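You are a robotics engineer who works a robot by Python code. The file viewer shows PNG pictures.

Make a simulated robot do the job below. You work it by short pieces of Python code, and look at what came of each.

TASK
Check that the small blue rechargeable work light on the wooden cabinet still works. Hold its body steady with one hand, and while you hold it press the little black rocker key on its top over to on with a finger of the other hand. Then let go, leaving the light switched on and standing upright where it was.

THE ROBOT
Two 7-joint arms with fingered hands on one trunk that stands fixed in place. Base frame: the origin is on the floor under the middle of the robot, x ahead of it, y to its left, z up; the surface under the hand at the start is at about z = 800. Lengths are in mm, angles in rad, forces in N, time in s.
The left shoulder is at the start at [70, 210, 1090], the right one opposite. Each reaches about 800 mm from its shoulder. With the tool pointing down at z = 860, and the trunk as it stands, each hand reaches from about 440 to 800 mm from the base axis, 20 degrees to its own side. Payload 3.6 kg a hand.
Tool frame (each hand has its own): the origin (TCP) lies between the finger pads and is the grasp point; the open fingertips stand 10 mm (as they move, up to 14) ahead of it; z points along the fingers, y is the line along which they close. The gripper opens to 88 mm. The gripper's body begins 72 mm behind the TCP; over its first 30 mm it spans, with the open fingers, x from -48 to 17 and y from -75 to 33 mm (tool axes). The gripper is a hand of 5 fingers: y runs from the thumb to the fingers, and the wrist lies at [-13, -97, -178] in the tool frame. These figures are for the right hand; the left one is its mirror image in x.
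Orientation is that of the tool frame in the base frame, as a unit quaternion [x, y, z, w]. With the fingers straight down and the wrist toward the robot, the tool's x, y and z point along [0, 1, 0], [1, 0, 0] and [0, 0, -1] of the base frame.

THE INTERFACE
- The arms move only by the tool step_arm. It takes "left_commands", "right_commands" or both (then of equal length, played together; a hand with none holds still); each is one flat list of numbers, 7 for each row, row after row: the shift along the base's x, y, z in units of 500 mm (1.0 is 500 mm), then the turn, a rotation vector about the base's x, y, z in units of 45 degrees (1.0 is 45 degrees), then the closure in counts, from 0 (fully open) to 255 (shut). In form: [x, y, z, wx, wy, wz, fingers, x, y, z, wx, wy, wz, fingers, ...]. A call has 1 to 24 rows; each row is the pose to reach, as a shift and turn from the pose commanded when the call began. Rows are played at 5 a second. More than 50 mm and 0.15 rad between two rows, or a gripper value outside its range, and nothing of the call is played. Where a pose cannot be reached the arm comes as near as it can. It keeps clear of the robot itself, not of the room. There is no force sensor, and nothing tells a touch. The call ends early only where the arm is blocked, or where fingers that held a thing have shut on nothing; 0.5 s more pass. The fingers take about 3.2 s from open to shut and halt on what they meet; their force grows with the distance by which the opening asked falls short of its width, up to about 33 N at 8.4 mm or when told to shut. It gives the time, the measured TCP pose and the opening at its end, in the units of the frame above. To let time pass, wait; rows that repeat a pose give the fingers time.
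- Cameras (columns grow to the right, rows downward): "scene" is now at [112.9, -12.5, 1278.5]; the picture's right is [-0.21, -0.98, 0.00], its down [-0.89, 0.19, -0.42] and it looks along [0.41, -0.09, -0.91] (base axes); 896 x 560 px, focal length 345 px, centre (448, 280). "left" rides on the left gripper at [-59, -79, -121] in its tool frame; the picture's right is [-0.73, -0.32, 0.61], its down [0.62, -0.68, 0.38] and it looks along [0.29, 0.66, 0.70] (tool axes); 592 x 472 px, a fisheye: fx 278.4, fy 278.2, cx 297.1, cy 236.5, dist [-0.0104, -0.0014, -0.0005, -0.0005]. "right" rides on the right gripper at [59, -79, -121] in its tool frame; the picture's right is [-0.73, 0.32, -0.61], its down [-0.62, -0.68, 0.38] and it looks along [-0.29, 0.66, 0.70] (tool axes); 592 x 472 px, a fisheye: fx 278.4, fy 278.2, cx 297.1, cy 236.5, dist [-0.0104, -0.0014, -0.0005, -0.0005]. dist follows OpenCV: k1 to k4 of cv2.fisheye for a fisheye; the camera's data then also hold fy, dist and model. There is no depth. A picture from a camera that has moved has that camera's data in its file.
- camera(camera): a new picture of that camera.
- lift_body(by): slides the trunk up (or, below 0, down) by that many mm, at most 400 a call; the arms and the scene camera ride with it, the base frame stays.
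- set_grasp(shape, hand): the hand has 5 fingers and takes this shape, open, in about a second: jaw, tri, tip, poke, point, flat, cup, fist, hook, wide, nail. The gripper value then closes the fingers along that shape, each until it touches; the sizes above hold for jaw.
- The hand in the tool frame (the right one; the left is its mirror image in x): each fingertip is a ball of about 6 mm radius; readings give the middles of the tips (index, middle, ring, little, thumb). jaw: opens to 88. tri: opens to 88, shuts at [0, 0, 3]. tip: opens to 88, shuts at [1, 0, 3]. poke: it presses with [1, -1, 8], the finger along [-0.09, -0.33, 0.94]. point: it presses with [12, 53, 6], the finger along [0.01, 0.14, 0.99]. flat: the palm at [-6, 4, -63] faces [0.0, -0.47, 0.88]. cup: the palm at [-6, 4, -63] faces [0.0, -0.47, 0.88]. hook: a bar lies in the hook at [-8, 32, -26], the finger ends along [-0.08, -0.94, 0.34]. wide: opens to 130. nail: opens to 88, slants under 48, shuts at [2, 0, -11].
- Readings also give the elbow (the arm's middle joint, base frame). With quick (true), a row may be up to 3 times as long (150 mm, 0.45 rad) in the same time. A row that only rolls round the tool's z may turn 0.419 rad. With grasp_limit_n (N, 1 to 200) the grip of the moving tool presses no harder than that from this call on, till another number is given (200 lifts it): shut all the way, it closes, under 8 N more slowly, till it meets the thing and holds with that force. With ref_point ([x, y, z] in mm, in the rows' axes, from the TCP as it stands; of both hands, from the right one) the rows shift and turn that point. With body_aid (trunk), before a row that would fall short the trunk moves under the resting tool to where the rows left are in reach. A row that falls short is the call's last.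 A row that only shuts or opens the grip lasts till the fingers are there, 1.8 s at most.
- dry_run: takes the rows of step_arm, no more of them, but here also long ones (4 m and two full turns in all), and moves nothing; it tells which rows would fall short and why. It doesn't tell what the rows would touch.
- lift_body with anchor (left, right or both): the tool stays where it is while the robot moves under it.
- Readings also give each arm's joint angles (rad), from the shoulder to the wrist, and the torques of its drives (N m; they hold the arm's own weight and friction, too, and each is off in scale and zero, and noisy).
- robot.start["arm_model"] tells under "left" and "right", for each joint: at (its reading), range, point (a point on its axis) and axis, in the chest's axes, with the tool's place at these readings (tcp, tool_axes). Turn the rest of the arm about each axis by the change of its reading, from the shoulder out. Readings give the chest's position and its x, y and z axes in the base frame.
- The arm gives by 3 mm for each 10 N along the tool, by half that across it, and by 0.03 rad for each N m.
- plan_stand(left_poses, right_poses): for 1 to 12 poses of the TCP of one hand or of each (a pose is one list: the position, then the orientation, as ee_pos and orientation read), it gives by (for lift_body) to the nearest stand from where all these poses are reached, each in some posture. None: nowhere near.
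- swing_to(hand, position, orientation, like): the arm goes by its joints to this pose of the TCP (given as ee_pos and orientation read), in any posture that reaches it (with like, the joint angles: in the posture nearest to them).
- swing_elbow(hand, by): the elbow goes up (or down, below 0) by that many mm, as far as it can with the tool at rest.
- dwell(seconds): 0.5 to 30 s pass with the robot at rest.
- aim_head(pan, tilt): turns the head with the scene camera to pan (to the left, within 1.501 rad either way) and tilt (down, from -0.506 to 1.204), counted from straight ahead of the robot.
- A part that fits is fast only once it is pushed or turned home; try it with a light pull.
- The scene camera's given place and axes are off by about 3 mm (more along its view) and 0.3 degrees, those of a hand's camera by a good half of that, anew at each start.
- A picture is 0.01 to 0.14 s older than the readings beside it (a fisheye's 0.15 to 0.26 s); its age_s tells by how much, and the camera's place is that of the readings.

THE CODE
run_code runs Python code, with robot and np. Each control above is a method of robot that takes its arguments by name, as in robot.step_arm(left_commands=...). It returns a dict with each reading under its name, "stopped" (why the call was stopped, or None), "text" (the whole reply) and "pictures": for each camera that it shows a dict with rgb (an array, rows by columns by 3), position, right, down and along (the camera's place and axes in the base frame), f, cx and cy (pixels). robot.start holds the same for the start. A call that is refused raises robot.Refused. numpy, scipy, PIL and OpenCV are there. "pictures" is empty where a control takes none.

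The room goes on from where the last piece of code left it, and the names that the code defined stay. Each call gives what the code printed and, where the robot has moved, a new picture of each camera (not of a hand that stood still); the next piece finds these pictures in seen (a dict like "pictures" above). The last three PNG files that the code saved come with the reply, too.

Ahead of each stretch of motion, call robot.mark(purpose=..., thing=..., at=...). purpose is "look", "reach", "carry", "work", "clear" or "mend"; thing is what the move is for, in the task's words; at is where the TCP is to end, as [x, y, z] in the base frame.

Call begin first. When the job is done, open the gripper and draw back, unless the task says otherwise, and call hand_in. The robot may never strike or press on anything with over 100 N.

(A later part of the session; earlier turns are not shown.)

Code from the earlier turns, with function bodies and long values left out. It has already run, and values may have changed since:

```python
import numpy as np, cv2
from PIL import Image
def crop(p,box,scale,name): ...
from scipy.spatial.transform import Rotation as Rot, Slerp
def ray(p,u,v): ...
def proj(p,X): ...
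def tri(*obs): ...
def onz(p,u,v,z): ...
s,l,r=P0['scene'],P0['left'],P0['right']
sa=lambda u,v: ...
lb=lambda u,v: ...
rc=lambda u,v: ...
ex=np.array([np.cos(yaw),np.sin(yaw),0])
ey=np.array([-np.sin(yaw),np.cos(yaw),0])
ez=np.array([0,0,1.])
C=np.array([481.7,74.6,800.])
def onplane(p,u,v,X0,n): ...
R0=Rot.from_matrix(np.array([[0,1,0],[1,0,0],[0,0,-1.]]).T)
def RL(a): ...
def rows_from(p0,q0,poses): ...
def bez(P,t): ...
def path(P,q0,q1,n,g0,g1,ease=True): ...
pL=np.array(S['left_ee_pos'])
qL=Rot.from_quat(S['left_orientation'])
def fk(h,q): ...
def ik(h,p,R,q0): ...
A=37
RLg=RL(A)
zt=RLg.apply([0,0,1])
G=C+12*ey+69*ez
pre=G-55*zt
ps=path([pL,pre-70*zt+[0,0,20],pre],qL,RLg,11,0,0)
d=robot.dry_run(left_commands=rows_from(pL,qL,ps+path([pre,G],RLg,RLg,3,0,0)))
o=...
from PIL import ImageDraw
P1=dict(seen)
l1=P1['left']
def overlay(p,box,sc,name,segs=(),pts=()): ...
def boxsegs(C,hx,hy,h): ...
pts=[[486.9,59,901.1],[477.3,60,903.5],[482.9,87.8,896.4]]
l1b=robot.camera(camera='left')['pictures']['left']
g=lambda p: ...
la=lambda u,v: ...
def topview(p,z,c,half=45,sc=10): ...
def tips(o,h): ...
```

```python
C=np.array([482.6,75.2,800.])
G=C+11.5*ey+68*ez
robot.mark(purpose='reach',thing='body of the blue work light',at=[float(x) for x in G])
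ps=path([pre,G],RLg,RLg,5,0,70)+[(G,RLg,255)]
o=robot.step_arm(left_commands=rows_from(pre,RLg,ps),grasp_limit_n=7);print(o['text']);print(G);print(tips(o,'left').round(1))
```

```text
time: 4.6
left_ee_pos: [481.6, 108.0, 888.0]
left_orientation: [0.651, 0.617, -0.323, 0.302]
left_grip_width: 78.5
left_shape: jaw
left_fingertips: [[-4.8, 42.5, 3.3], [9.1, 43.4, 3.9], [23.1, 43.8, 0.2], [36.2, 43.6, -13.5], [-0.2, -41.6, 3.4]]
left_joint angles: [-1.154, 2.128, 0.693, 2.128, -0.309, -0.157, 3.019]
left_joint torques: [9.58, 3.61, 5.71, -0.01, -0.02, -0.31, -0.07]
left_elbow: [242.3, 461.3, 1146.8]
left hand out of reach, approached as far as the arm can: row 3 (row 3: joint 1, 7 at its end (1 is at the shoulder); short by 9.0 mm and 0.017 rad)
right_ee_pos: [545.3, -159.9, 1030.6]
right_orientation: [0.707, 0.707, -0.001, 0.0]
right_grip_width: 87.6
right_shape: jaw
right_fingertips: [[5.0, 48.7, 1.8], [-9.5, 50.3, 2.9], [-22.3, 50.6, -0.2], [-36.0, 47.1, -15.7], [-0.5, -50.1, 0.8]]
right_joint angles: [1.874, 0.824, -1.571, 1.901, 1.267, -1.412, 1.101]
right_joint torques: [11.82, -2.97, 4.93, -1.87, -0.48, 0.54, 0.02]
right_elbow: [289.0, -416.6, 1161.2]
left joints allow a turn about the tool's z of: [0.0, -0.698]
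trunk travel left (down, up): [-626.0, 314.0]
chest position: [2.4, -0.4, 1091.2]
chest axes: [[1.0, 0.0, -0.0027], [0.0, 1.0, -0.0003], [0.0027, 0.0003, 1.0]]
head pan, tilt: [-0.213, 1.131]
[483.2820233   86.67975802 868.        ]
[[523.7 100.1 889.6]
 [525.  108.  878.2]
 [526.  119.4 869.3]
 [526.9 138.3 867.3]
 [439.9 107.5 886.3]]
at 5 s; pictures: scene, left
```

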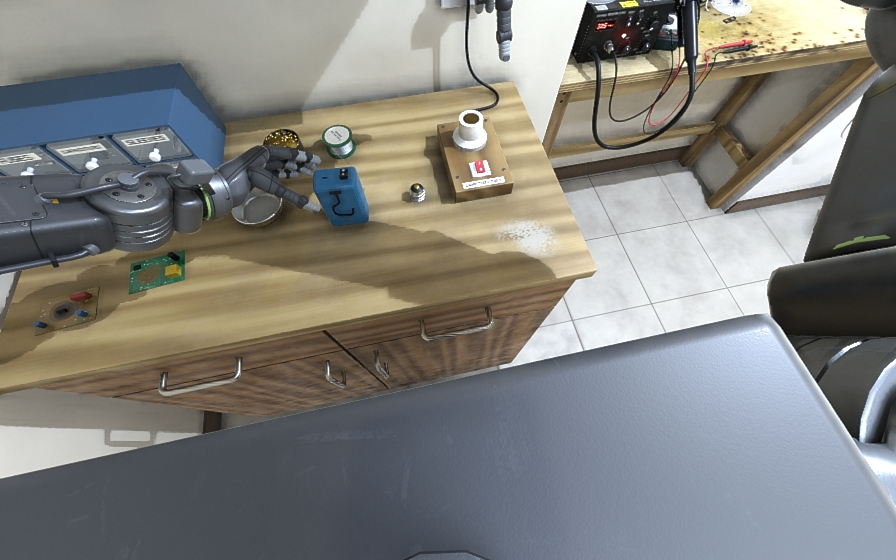

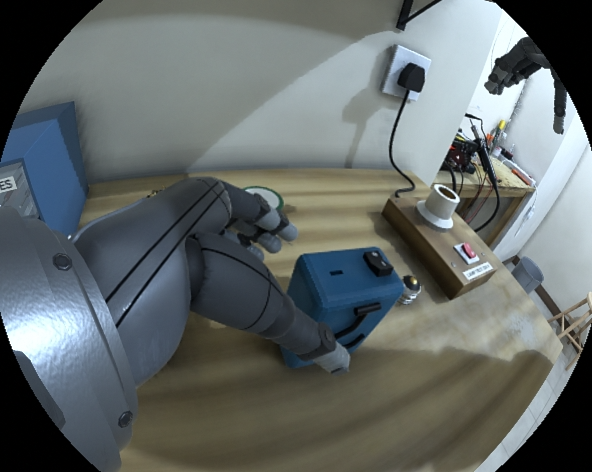

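```python
P2=dict(seen)
qn=np.array(o['left_joint angles']);pn=np.array(o['left_ee_pos']);Rn=Rot.from_quat(o['left_orientation'])
x,Q,_=fk('left',qn);bias=pn-x;print(bias,(Q*Rn.inv()).as_rotvec())
Rb=Rn*Q.inv()
for dz in (0,-30,-60,-100,30):
  for a in (30,37,42,47,52):
    q=qn.copy();em=0
    for p,R,_ in path([pn,G-[0,0,dz]],Rn,RL(a),8,0,0):
        q,e=ik('left',p-bias,Rb.inv()*R,q);em=max(em,e)
    print(dz,a,q.round(2),round(e,1),round(em,1))
d=robot.dry_run(left_commands=[0,0,0,0,0,0,40]);print(d['text'])
for a in (37,42,47,52):
    d=robot.dry_run(left_commands=rows_from(pn,Rn,path([pn,G],Rn,RL(a),4,40,70)));print(a,d['text'])
print(robot.plan_stand(left_poses=[[float(x) for x in np.r_[G,RLg.as_quat()]]])['text'])
```

```text
[ 2.48334393 -0.3292306   0.38285086] [ 1.80756989e-03 -4.44666463e-03  3.48537108e-05]
0 30 [-1.15  2.2   0.69  2.14 -0.2  -0.21  3.  ] 32.9 32.9
0 37 [-1.15  2.24  0.66  2.13 -0.23 -0.25  3.  ] 14.3 14.3
0 42 [-1.15  2.27  0.65  2.13 -0.24 -0.28  2.98] 1.5 1.5
0 47 [-1.05  2.37  0.55  2.14 -0.2  -0.32  3.  ] 0.0 0.6
0 52 [-0.97  2.47  0.47  2.16 -0.14 -0.36  3.  ] 0.3 0.3
-30 30 [-1.15  2.15  0.74  2.15 -0.2  -0.17  3.  ] 18.9 18.9
-30 37 [-1.15  2.18  0.72  2.14 -0.23 -0.2   2.99] 0.4 0.6
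-30 42 [-1.03  2.28  0.6   2.16 -0.19 -0.25  3.  ] 0.0 0.1
-30 47 [-0.93  2.38  0.51  2.18 -0.13 -0.28  3.  ] 0.0 0.2
-30 52 [-0.86  2.48  0.45  2.19 -0.06 -0.31  2.99] 0.6 1.0
-60 30 [-1.15  2.11  0.79  2.16 -0.19 -0.13  3.  ] 5.6 5.6
-60 37 [-1.01  2.2   0.66  2.17 -0.16 -0.18  3.  ] 0.3 0.5
-60 42 [-0.9   2.3   0.55  2.18 -0.11 -0.21  3.  ] 0.0 0.9
-60 47 [-0.88  2.31  0.58  2.2   0.3  -0.25  2.58] 0.6 0.6
-60 52 [-0.8   2.42  0.51  2.21  0.31 -0.27  2.63] 0.8 1.9
-100 30 [-1.01  2.11  0.74  2.18 -0.11 -0.09  3.  ] 0.3 0.4
-100 37 [-0.83  2.23  0.58  2.19 -0.05 -0.13  3.  ] 0.7 2.5
-100 42 [-0.73  2.33  0.5   2.2  -0.   -0.15  3.  ] 0.1 2.7
-100 47 [-0.66  2.43  0.43  2.21  0.04 -0.16  3.  ] 0.1 1.9
-100 52 [-0.65  2.44  0.47  2.22  0.51 -0.2   2.52] 2.9 2.9
30 30 [-1.15  2.25  0.64  2.13 -0.19 -0.24  3.  ] 47.8 47.8
30 37 [-1.15  2.3   0.61  2.12 -0.22 -0.28  3.  ] 29.5 29.5
30 42 [-1.15  2.33  0.59  2.12 -0.24 -0.32  3.  ] 16.3 16.3
30 47 [-1.15  2.37  0.58  2.11 -0.24 -0.35  2.99] 3.8 3.8
30 52 [-1.09  2.46  0.51  2.12 -0.2  -0.4   3.  ] 0.2 0.6
every row is in reach
left fingertips at the last pose, as now bent (base frame): [[523.0, 100.0, 890.0], [526.0, 109.0, 879.0], [525.0, 120.0, 870.0], [526.0, 139.0, 868.0], [441.0, 108.0, 886.0]]
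37 left hand would fall short: row 2, 3, 4 (row 2: joint 1, 7 at its end (1 is at the shoulder); short by 10.0 mm and 0.017 rad; another posture of the arm reaches the last pose; with body_aid the robot looks for a place from which the rows are in reach)
left fingertips at the last pose, as now bent (base frame): [[525.0, 79.0, 870.0], [527.0, 87.0, 859.0], [527.0, 99.0, 850.0], [528.0, 118.0, 848.0], [442.0, 87.0, 866.0]]
42 every row is in reach
left fingertips at the last pose, as now bent (base frame): [[525.0, 79.0, 870.0], [527.0, 88.0, 859.0], [527.0, 100.0, 851.0], [528.0, 119.0, 851.0], [442.0, 87.0, 866.0]]
47 every row is in reach
left fingertips at the last pose, as now bent (base frame): [[525.0, 79.0, 869.0], [528.0, 89.0, 860.0], [527.0, 102.0, 853.0], [528.0, 121.0, 854.0], [442.0, 87.0, 865.0]]
52 every row is in reach
left fingertips at the last pose, as now bent (base frame): [[525.0, 79.0, 869.0], [528.0, 89.0, 860.0], [527.0, 103.0, 854.0], [528.0, 122.0, 857.0], [442.0, 87.0, 865.0]]
by: 0.0
at 5 s; pictures: scene
```

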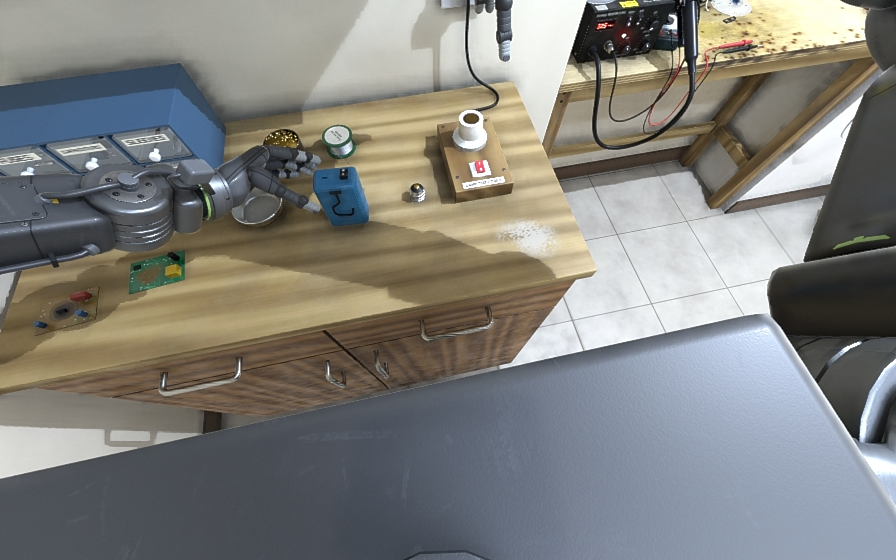

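```python
RLg=RL(45);G=C+11.5*ey+70*ez
ps=path([pn,G],Rn,RLg,4,40,75)+[(G,RLg,255)]
cmd=rows_from(pn,Rn,ps)
d=robot.dry_run(left_commands=cmd);print(d['text'])
if 'every row' in d['text']:
    robot.mark(purpose='reach',thing='body of the blue work light',at=[float(x) for x in G])
    o=robot.step_arm(left_commands=cmd,grasp_limit_n=7);print(o['text']);print(G);print(tips(o,'left').round(1))
```

```text
every row is in reach
left fingertips at the last pose, as now bent (base frame): [[525.0, 79.0, 871.0], [528.0, 88.0, 861.0], [527.0, 101.0, 854.0], [528.0, 120.0, 855.0], [442.0, 87.0, 867.0]]
time: 7.7
left_ee_pos: [484.2, 87.1, 870.5]
left_orientation: [0.672, 0.634, -0.276, 0.265]
left_grip_width: 33.7
left_shape: jaw
left_fingertips: [[-5.5, 21.2, 2.8], [8.8, 20.6, 3.1], [22.9, 21.3, -0.1], [36.1, 17.6, -9.2], [-1.3, -26.7, 3.2]]
left_joint angles: [-1.114, 2.293, 0.63, 2.142, -0.12, -0.3, 2.873]
left_joint torques: [10.49, 2.58, 5.24, -0.36, -0.13, -0.29, -0.01]
left_elbow: [275.6, 428.7, 1164.6]
right_ee_pos: [545.4, -160.2, 1030.5]
right_orientation: [0.707, 0.707, -0.001, 0.0]
right_grip_width: 87.6
right_shape: jaw
right_fingertips: [[5.0, 48.7, 1.8], [-9.5, 50.3, 2.9], [-22.3, 50.6, -0.2], [-36.0, 47.1, -15.7], [-0.5, -50.1, 0.8]]
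right_joint angles: [1.874, 0.824, -1.571, 1.901, 1.267, -1.412, 1.101]
right_joint torques: [11.76, -3.12, 4.87, -1.7, -0.48, 0.55, 0.01]
right_elbow: [289.0, -416.6, 1161.2]
left joints allow a turn about the tool's z of: [0.0, -0.524]
trunk travel left (down, up): [-626.0, 314.0]
chest position: [2.6, -0.6, 1090.9]
chest axes: [[1.0, 0.0, -0.0028], [0.0, 1.0, -0.0001], [0.0028, 0.0001, 1.0]]
head pan, tilt: [-0.213, 1.131]
[483.2820233   86.67975802 870.        ]
[[505.   80.1 872.5]
 [505.   90.  862.2]
 [506.5 102.2 854.5]
 [503.7 118.1 851.6]
 [457.4  85.4 869. ]]
at 8 s; pictures: scene, left
```

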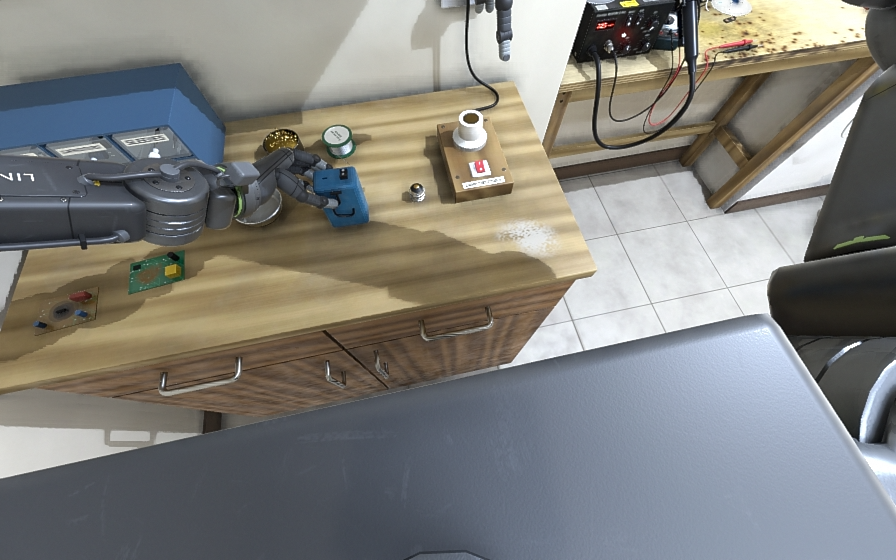

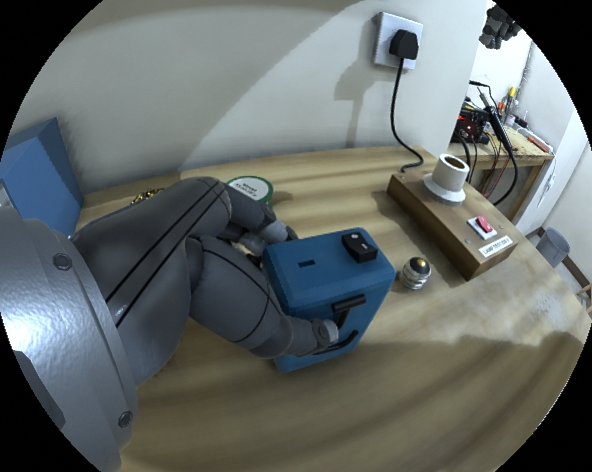

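```python
P3=dict(seen);l3=P3['left'];s3=P3['scene'];oL=o
overlay(l3,(240,200,420,385),5,'a.png',boxsegs(C,18.5,30,96),list(tips(o,'left'))+pts)
crop(l3,(335,222,385,272),18,'b.png')
overlay(s3,(285,145,385,240),9,'c.png',boxsegs(C,18.5,30,96),list(tips(o,'left'))+pts)
print(l3['position'])
```

```text
[407.6 136.8 996.7]
at 8 s; pictures: a.png, b.png, c.png
```

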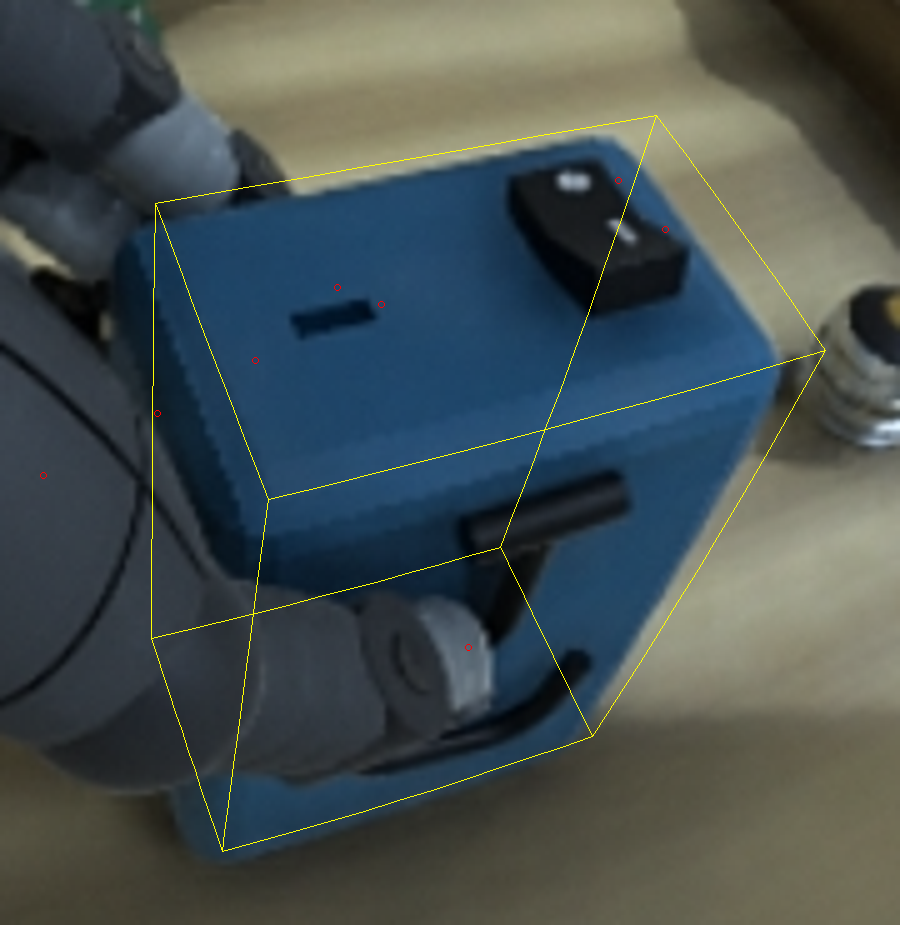

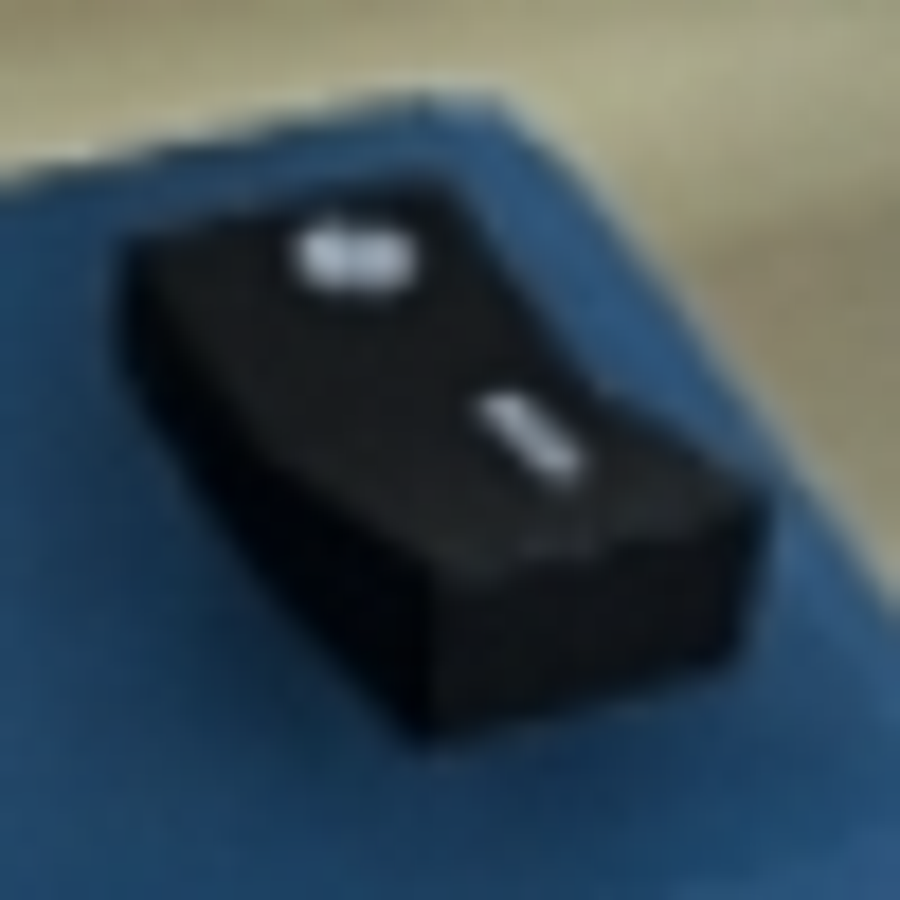

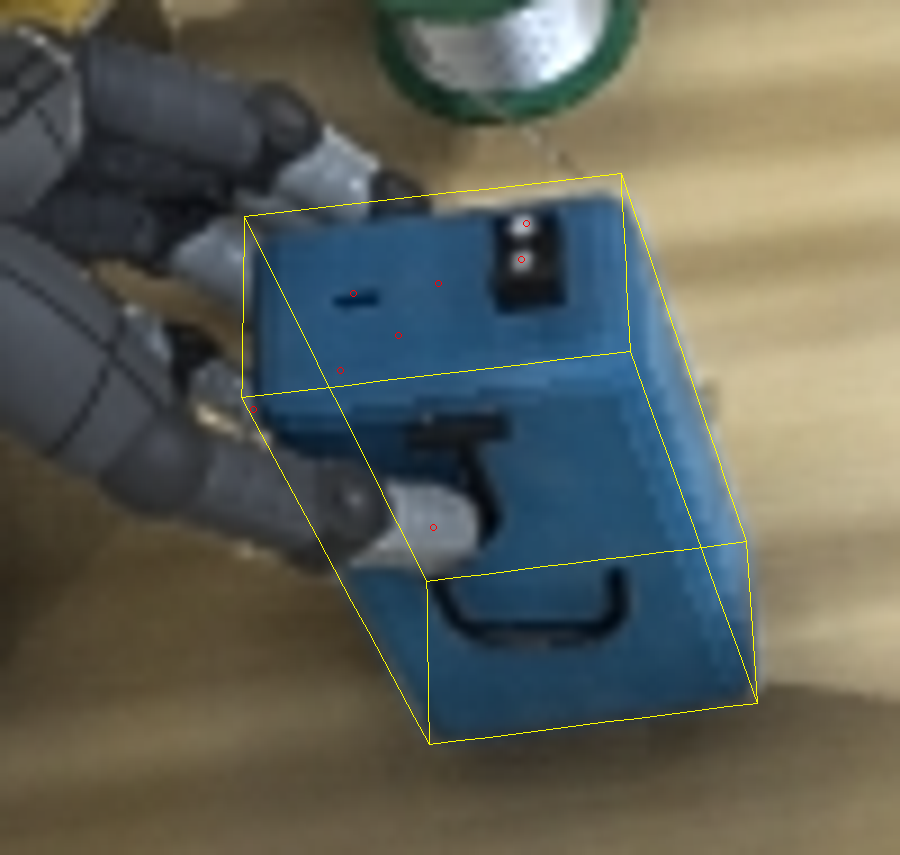

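```python
sc3=lambda u,v:(s3,285+u/9-.5,145+v/9-.5)
lb3=lambda u,v:(l3,335+u/18-.5,222+v/18-.5)
print('I',tri(sc3(521,261),lb3(532,437)));print('O',tri(sc3(522,225),lb3(355,258)))
K=np.array([477.,61,903.5])
robot.mark(purpose='reach',thing='black rocker key on top of the work light',at=[477.,62.,912.])
o=robot.set_grasp(shape='poke',hand='right');print(o['text'])
pR=np.array(o['right_ee_pos']);qR=Rot.from_quat(o['right_orientation'])
for yw,tilt in [(45,0),(45,10),(45,15),(55,10)]:
    R=Rot.from_euler('z',np.radians(yw))*Rot.from_euler('y',-np.radians(tilt))*R0
    T=K+[0,0,6]-R.apply(o['right_fingertips'][0])
    ps=path([pR,T+[0,-20,110],T+[0,0,20]],qR,R,10,0,0)+path([T+[0,0,20],T-[0,0,6]],R,R,3,0,0)
    d=robot.dry_run(right_commands=rows_from(pR,qR,ps));print(yw,tilt,d['text'])
    print(ik('right',T,R,np.array(o['right_joint angles'])))
```

```text
I (array([481.8,  61. , 898.9]), [0.2, 0.2])
O (array([491.6,  60.7, 896.7]), [0.3, 0.3])
time: 9.3
left_ee_pos: [484.3, 87.1, 870.5]
left_orientation: [0.672, 0.634, -0.276, 0.265]
left_grip_width: 33.6
left_shape: jaw
left_fingertips: [[-5.5, 21.2, 2.8], [8.8, 20.6, 3.1], [22.9, 21.3, -0.1], [36.1, 17.6, -9.2], [0.4, -26.3, 3.4]]
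left_joint angles: [-1.114, 2.295, 0.63, 2.142, -0.12, -0.3, 2.873]
left_joint torques: [10.64, 2.73, 5.25, -0.25, -0.14, -0.27, -0.01]
left_elbow: [275.6, 428.7, 1164.6]
right_ee_pos: [545.3, -160.2, 1030.5]
right_orientation: [0.707, 0.707, -0.001, 0.0]
right_grip_width: 0.2
right_shape: poke
right_fingertips: [[2.3, 3.7, 3.5], [-8.2, -2.9, -34.4], [-21.4, -6.7, -40.5], [-32.3, -6.8, -46.8], [9.5, 0.2, -30.6]]
right_joint angles: [1.874, 0.824, -1.571, 1.901, 1.267, -1.412, 1.101]
right_joint torques: [12.04, -2.91, 4.89, -1.92, -0.41, 0.49, -0.02]
right_elbow: [289.0, -416.6, 1161.2]
trunk travel left (down, up): [-626.0, 314.0]
chest position: [2.6, -0.7, 1090.9]
chest axes: [[1.0, 0.0, -0.0028], [0.0, 1.0, 0.0], [0.0028, 0.0, 1.0]]
head pan, tilt: [-0.213, 1.131]
45 0 every row is in reach
right fingertips at the last pose, as now bent (base frame): [[475.0, 60.0, 904.0], [478.0, 49.0, 942.0], [485.0, 38.0, 948.0], [492.0, 29.0, 954.0], [468.0, 64.0, 938.0]]
(array([ 1.52271113,  0.41643363, -1.51399519,  1.90015306,  1.10193041,
       -1.1337761 ,  0.78384504]), np.float64(0.3714009746127722))
45 10 every row is in reach
right fingertips at the last pose, as now bent (base frame): [[475.0, 60.0, 904.0], [474.0, 44.0, 940.0], [480.0, 32.0, 945.0], [486.0, 23.0, 951.0], [463.0, 60.0, 937.0]]
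(array([ 1.44021138,  0.49454144, -1.49274754,  2.02130289,  0.87400495,
       -1.04893819,  0.87969391]), np.float64(4.21377520662344e-09))
45 15 every row is in reach
right fingertips at the last pose, as now bent (base frame): [[475.0, 60.0, 904.0], [471.0, 42.0, 939.0], [477.0, 30.0, 944.0], [483.0, 20.0, 949.0], [461.0, 58.0, 936.0]]
(array([ 1.39059115,  0.52996917, -1.48262157,  2.07145776,  0.74925038,
       -1.00678652,  0.92597046]), np.float64(1.8540917333198737e-07))
55 10 every row is in reach
right fingertips at the last pose, as now bent (base frame): [[475.0, 60.0, 904.0], [476.0, 44.0, 940.0], [485.0, 34.0, 945.0], [493.0, 26.0, 951.0], [464.0, 58.0, 937.0]]
(array([ 1.41344552,  0.52174547, -1.45622976,  1.97249812,  1.02894328,
       -0.94154886,  0.60315504]), np.float64(0.1711981580852034))
at 9 s; pictures: scene, right
```

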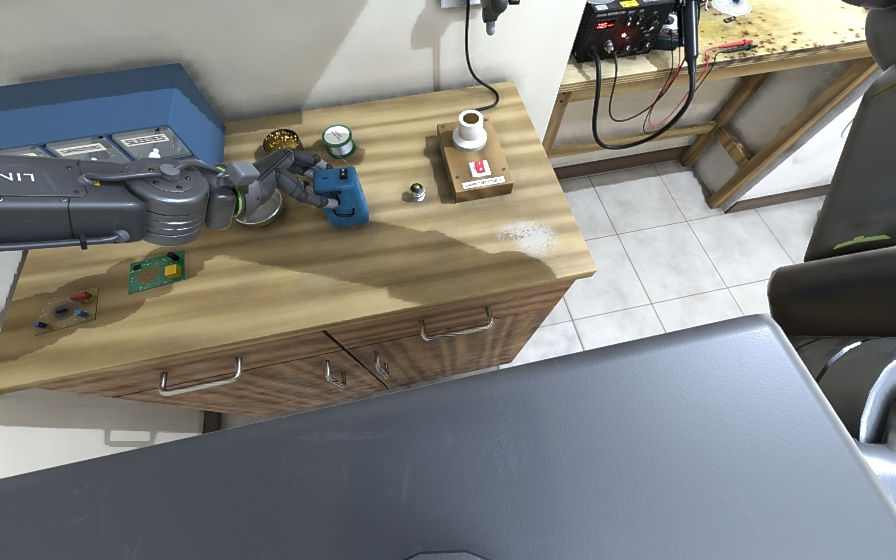

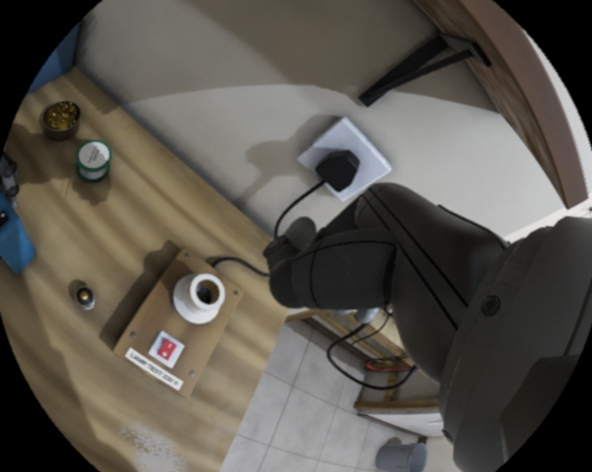

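```python
RR=Rot.from_euler('z',np.radians(45))*Rot.from_euler('y',-np.radians(12))*R0
tipT=np.array([1.5,1.,2.4])
K=np.array([477.5,61,903.5])
T=K+[0,0,6]-RR.apply(tipT)
H=T+[0,0,14]
ps=path([pR,T+[0,-25,110],H],qR,RR,11,0,0)
cmd=rows_from(pR,qR,ps)
d=robot.dry_run(right_commands=cmd);print(d['text'])
if 'every row' in d['text']:
    robot.mark(purpose='reach',thing='black rocker key on top of the work light',at=[float(x) for x in H])
    o=robot.step_arm(right_commands=cmd);print(o['text']);print(H,RR.as_quat());print(tips(o,'right').round(1))
    P4={k:robot.camera(camera=k)['pictures'][k] for k in ('scene','left','right')}
    tp=tips(o,'right')[0]
    for k,n,h,sc in (('left','a.png',50,9),('right','b.png',50,9),('scene','c.png',40,11)):
        u,v=proj(P4[k],K+[0,0,8])[0].astype(int);print(k,u-h,v-h)
        overlay(P4[k],(u-h,v-h,u+h,v+h),sc,n,[(tp,tp-[0,0,20])],[tp,K])
```

```text
every row is in reach
right fingertips at the last pose, as now bent (base frame): [[477.0, 63.0, 923.0], [475.0, 46.0, 959.0], [481.0, 34.0, 964.0], [487.0, 25.0, 970.0], [465.0, 61.0, 956.0]]
time: 12.2
left_ee_pos: [484.3, 87.6, 870.5]
left_orientation: [0.672, 0.634, -0.276, 0.265]
left_grip_width: 33.6
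left_shape: jaw
left_fingertips: [[-5.5, 21.2, 2.8], [8.8, 20.6, 3.1], [22.9, 21.3, -0.1], [36.1, 17.6, -9.2], [0.2, -27.5, 1.7]]
left_joint angles: [-1.108, 2.295, 0.628, 2.143, -0.117, -0.298, 2.873]
left_joint torques: [10.42, 2.91, 5.3, -0.26, -0.16, -0.28, -0.02]
left_elbow: [275.6, 428.7, 1164.6]
right_ee_pos: [478.2, 59.0, 923.9]
right_orientation: [0.38, 0.919, 0.099, 0.04]
right_grip_width: 0.2
right_shape: poke
right_fingertips: [[2.5, -1.2, 2.2], [-7.7, -3.6, -39.4], [-21.0, -6.5, -46.0], [-32.5, -7.6, -51.4], [5.5, -2.2, -34.7]]
right_joint angles: [1.778, 0.478, -1.829, 2.044, 0.871, -0.812, 1.15]
right_joint torques: [11.88, -0.39, 4.98, -1.0, -0.5, 0.61, 0.07]
right_elbow: [351.5, -327.3, 1140.3]
right joints allow a turn about the tool's z of: [2.269, -0.349]
trunk travel left (down, up): [-626.0, 314.0]
chest position: [2.6, 1.2, 1090.5]
chest axes: [[1.0, 0.0, -0.0029], [0.0, 1.0, -0.0006], [0.0029, 0.0006, 1.0]]
head pan, tilt: [-0.213, 1.131]
[477.51616753  58.89484719 925.63964255] [0.38058705 0.91881842 0.09657171 0.04000131]
[[475.9  60.3 921.5]
 [475.3  45.1 961.6]
 [481.7  32.7 967.4]
 [488.3  23.  972.5]
 [467.6  56.1 957.4]]
left 324 182
right 220 246
scene 300 128
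at 12 s; pictures: scene, right, a.png, b.png, c.png
```

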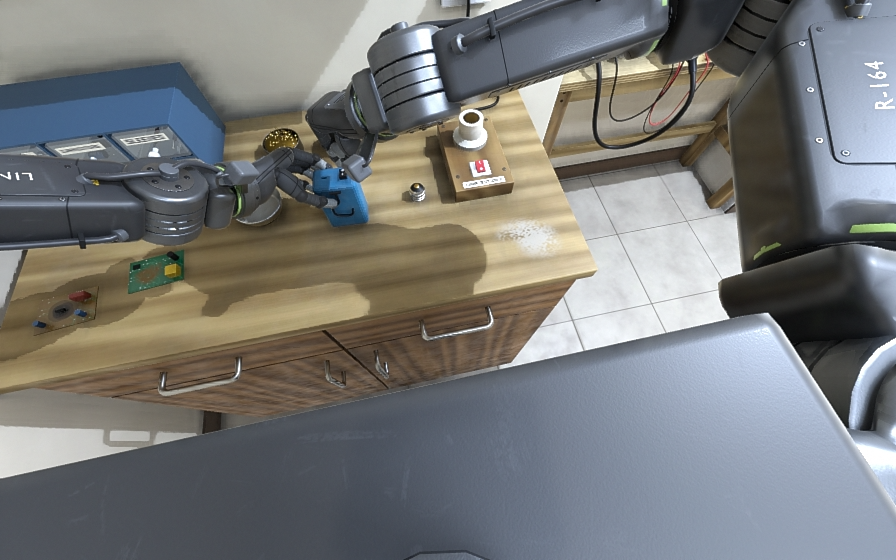

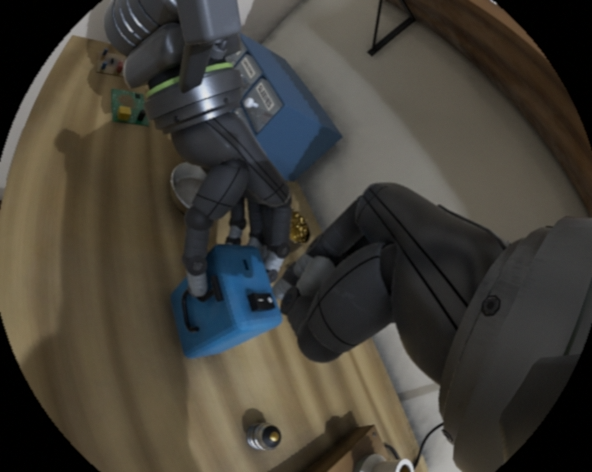

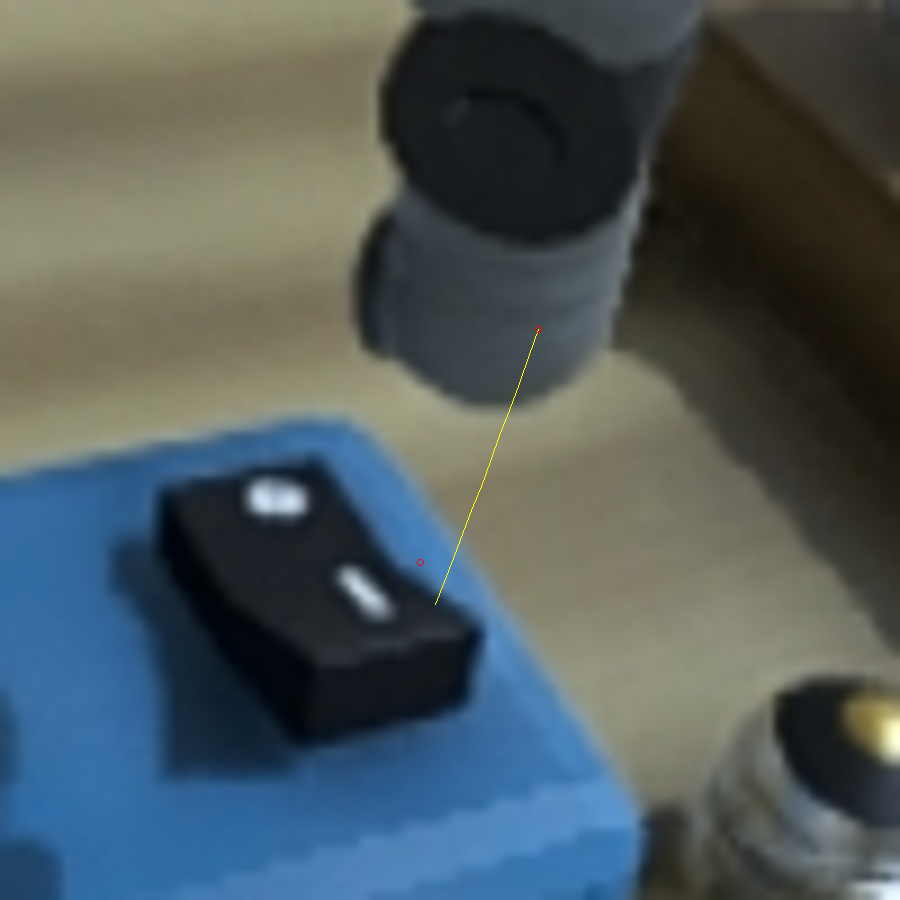

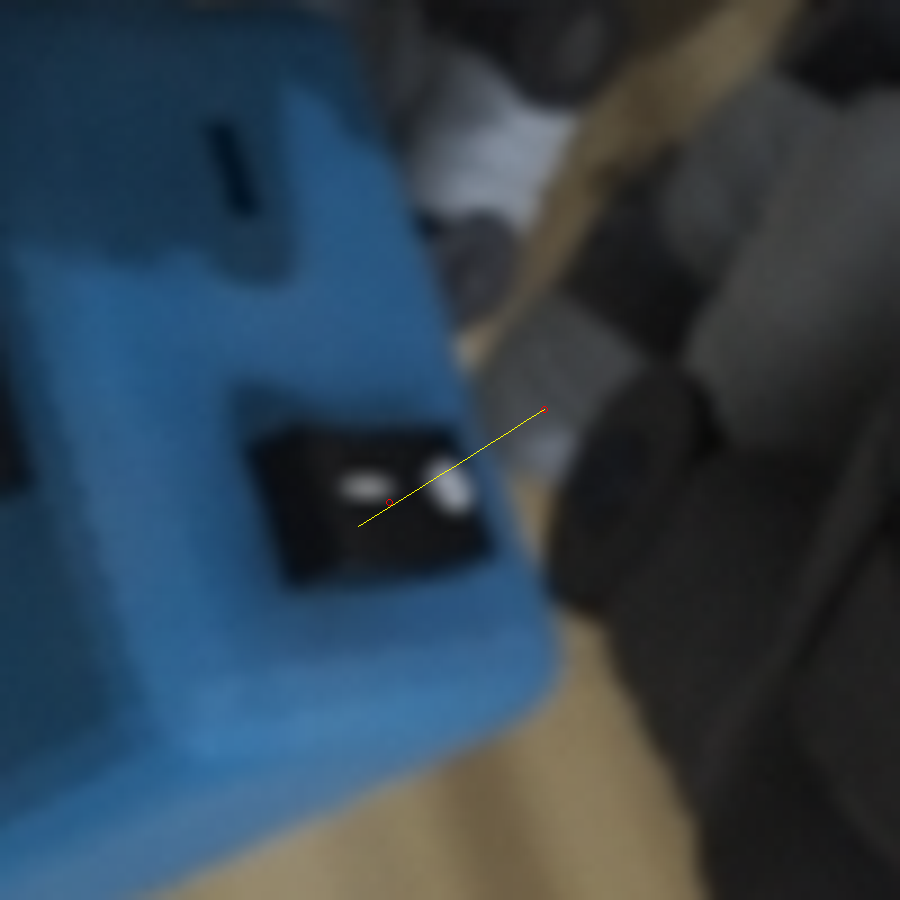

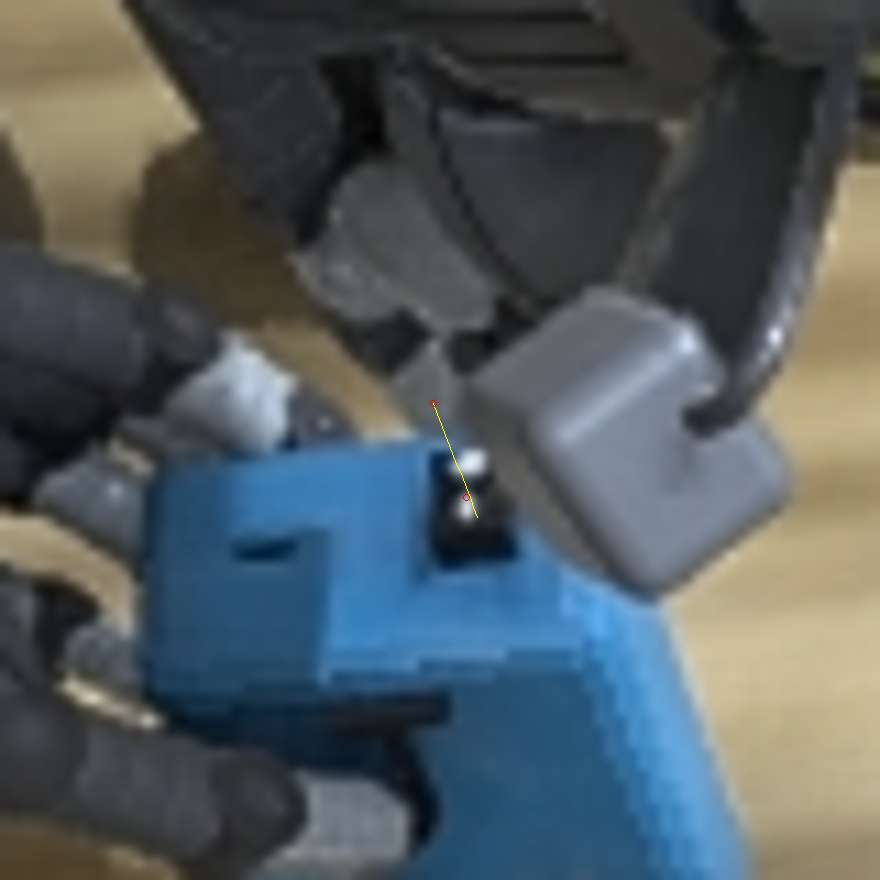

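```python
L4=lambda u,v:(P4['left'],324+u/9-.5,182+v/9-.5)
R4=lambda u,v:(P4['right'],220+u/9-.5,246+v/9-.5)
for n,a,b in [('I',(365,592),(366,486)),('O',(277,497),(451,486)),('tip',(500,297),(548,408)),
  ('near top left',(316,665),(282,436)),('near top right',(483,628),(330,565)),('near bot left',(303,744),(246,450)),('near bot right',(466,702),(290,586)),
  ('far top left',(162,490),(450,430)),('far top right',(322,458),(494,552))]:
    print(n,tri(L4(*a),R4(*b)))
```

```text
I (array([478.6,  63.2, 900.7]), [0.0, 0.0])
O (array([488.4,  62.7, 898.6]), [0.2, 0.2])
tip (array([478.3,  60.7, 920.7]), [0.8, 0.8])
near top left (array([475.1,  68.1, 899.3]), [0.6, 0.6])
near top right (array([473.5,  58.2, 900.7]), [0.4, 0.4])
near bot left (array([473.9,  68.7, 895.3]), [0.2, 0.2])
near bot right (array([472.8,  58.4, 896.1]), [0.1, 0.1])
far top left (array([492.9,  67.5, 896.3]), [0.3, 0.3])
far top right (array([491.2,  57.5, 897.6]), [0.3, 0.3])
at 12 s; pictures: none, as the robot has not moved
```

```python
PR=H+[-1.2,2.4,-18.5]
robot.mark(purpose='work',thing='black rocker key on top of the work light',at=[float(x) for x in PR])
ps=[(H+np.array(d_),RR,0) for d_ in ([-.7,1.5,-4.5],[-1.2,2.4,-9.5],[-1.2,2.4,-13.5],[-1.2,2.4,-16.3],[-1.2,2.4,-18.5])]
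o=robot.step_arm(right_commands=rows_from(H,RR,ps));print(o['text']);print(PR);print(tips(o,'right').round(1))
P5={k:robot.camera(camera=k)['pictures'][k] for k in ('scene','left','right')}
crop(P5['left'],(324,182,424,282),9,'a.png');crop(P5['right'],(220,246,320,346),9,'b.png');crop(P5['left'],(0,0,592,472),1,'c.png')
```

```text
time: 13.8
left_ee_pos: [484.1, 87.6, 870.5]
left_orientation: [0.672, 0.634, -0.276, 0.265]
left_grip_width: 32.9
left_shape: jaw
left_fingertips: [[-5.5, 21.2, 2.8], [8.8, 20.6, 3.1], [22.8, 22.1, 0.3], [36.1, 17.6, -9.2], [0.2, -27.5, 2.8]]
left_joint angles: [-1.11, 2.295, 0.628, 2.142, -0.117, -0.298, 2.873]
left_joint torques: [10.54, 3.32, 5.53, -0.16, -0.19, -0.13, 0.0]
left_elbow: [275.6, 428.7, 1164.6]
right_ee_pos: [475.5, 62.8, 908.4]
right_orientation: [0.38, 0.918, 0.1, 0.041]
right_grip_width: 0.2
right_shape: poke
right_fingertips: [[2.5, -1.2, 2.2], [-7.7, -3.6, -39.4], [-21.0, -6.5, -46.0], [-32.5, -7.6, -51.4], [5.5, -2.2, -34.7]]
right_joint angles: [1.733, 0.469, -1.834, 2.047, 0.806, -0.822, 1.18]
right_joint torques: [11.26, -1.22, 3.7, -0.93, -0.11, -0.11, -0.03]
right_elbow: [354.0, -325.0, 1128.9]
right joints allow a turn about the tool's z of: [2.443, -0.349]
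trunk travel left (down, up): [-626.0, 314.0]
chest position: [2.1, 2.0, 1089.9]
chest axes: [[1.0, 0.0, -0.0024], [0.0, 1.0, -0.0007], [0.0024, 0.0007, 1.0]]
head pan, tilt: [-0.213, 1.131]
[476.31616753  61.29484719 907.13964255]
[[473.2  64.1 906. ]
 [472.5  48.9 946.1]
 [478.9  36.4 951.9]
 [485.5  26.7 956.9]
 [464.8  59.9 941.8]]
at 14 s; pictures: scene, right, a.png, b.png, c.png
```

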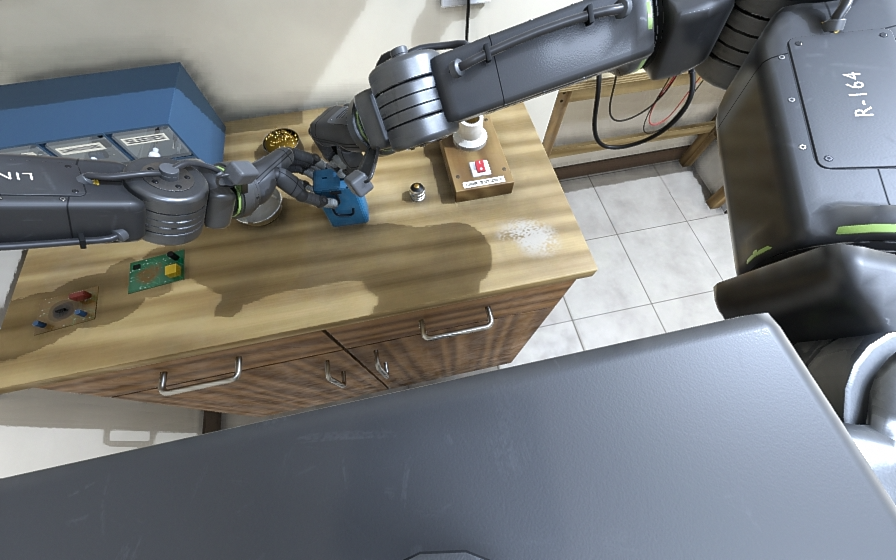

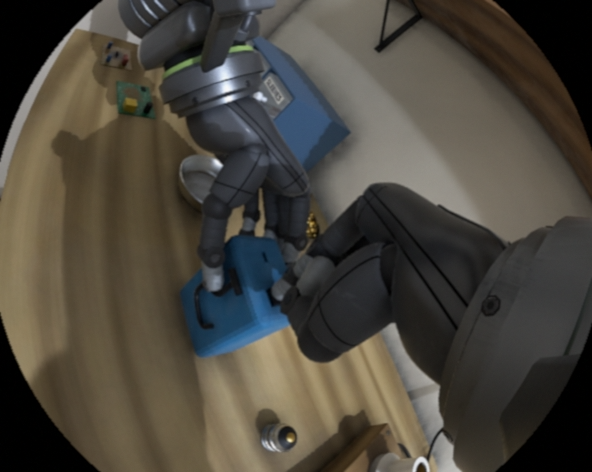

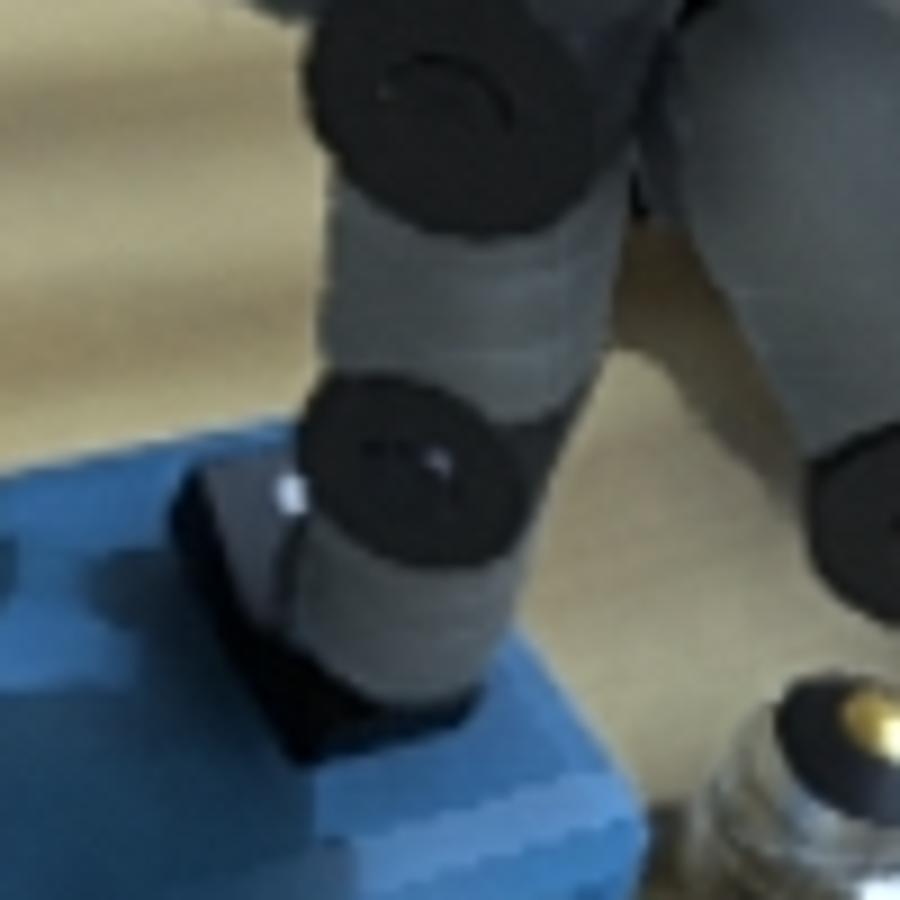

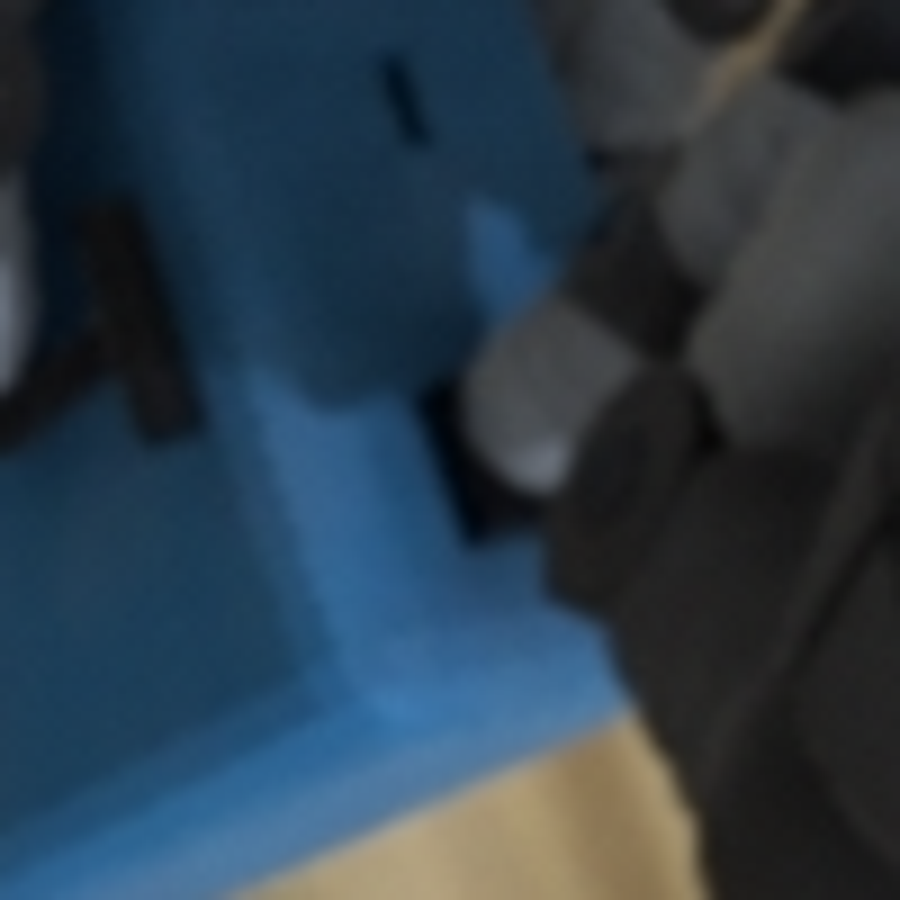

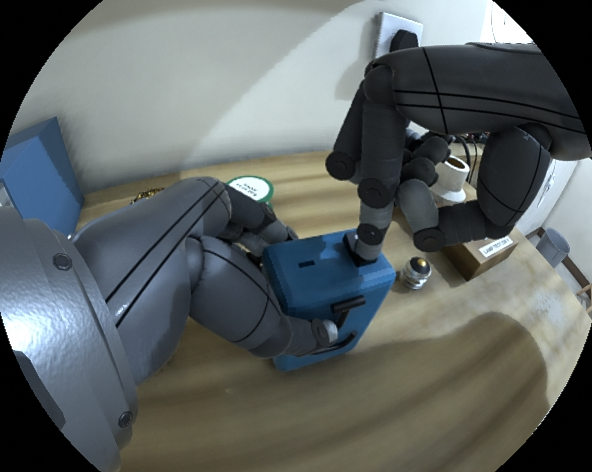

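```python
E=np.array([465.,-100,1010])
RE=Rot.from_euler('z',np.radians(35))*Rot.from_euler('y',-np.radians(12))*R0
ps=path([PR,PR+[0,0,80],E],RR,RE,8,0,0)
cmd=rows_from(PR,RR,ps)
d=robot.dry_run(right_commands=cmd);print(d['text'])
if 'every row' in d['text']:
    robot.mark(purpose='clear',thing='black rocker key on top of the work light',at=[float(x) for x in E])
    o=robot.step_arm(right_commands=cmd);print(o['text'])
    P6={k:robot.camera(camera=k)['pictures'][k] for k in ('scene','left')}
    crop(P6['left'],(335,222,385,272),18,'a.png')
    Image.fromarray(np.hstack([l3['rgb'],P6['left']['rgb']]).astype(np.uint8)).save('b.png')
```

```text
every row is in reach
right fingertips at the last pose, as now bent (base frame): [[462.0, -99.0, 1008.0], [459.0, -112.0, 1047.0], [463.0, -126.0, 1055.0], [468.0, -136.0, 1059.0], [453.0, -102.0, 1042.0]]
time: 16.4
left_ee_pos: [484.3, 86.9, 870.4]
left_orientation: [0.672, 0.634, -0.276, 0.265]
left_grip_width: 33.4
left_shape: jaw
left_fingertips: [[-5.5, 21.2, 2.8], [8.8, 20.6, 3.1], [23.2, 21.9, 0.3], [36.1, 17.6, -9.2], [-1.2, -26.7, 2.5]]
left_joint angles: [-1.112, 2.295, 0.63, 2.142, -0.119, -0.298, 2.873]
left_joint torques: [11.22, 2.39, 5.3, 0.02, -0.11, -0.28, 0.0]
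left_elbow: [275.6, 428.7, 1164.6]
right_ee_pos: [465.5, -100.9, 1009.3]
right_orientation: [0.458, 0.883, 0.095, 0.049]
right_grip_width: 0.2
right_shape: poke
right_fingertips: [[2.0, 0.4, 1.6], [-7.7, -3.6, -39.4], [-21.0, -6.5, -46.0], [-32.5, -7.6, -51.4], [5.5, -2.2, -34.7]]
right_joint angles: [2.023, 1.007, -1.803, 2.285, 1.232, -0.88, 0.869]
right_joint torques: [9.72, -4.86, 4.6, -2.31, -0.35, 0.71, 0.06]
right_elbow: [243.0, -457.9, 1167.5]
right joints allow a turn about the tool's z of: [2.618, -2.094]
trunk travel left (down, up): [-626.0, 314.0]
chest position: [2.3, -0.2, 1090.6]
chest axes: [[1.0, -0.0001, -0.0026], [0.0001, 1.0, 0.0], [0.0026, 0.0, 1.0]]
head pan, tilt: [-0.213, 1.131]
at 16 s; pictures: scene, right, a.png, b.png
```

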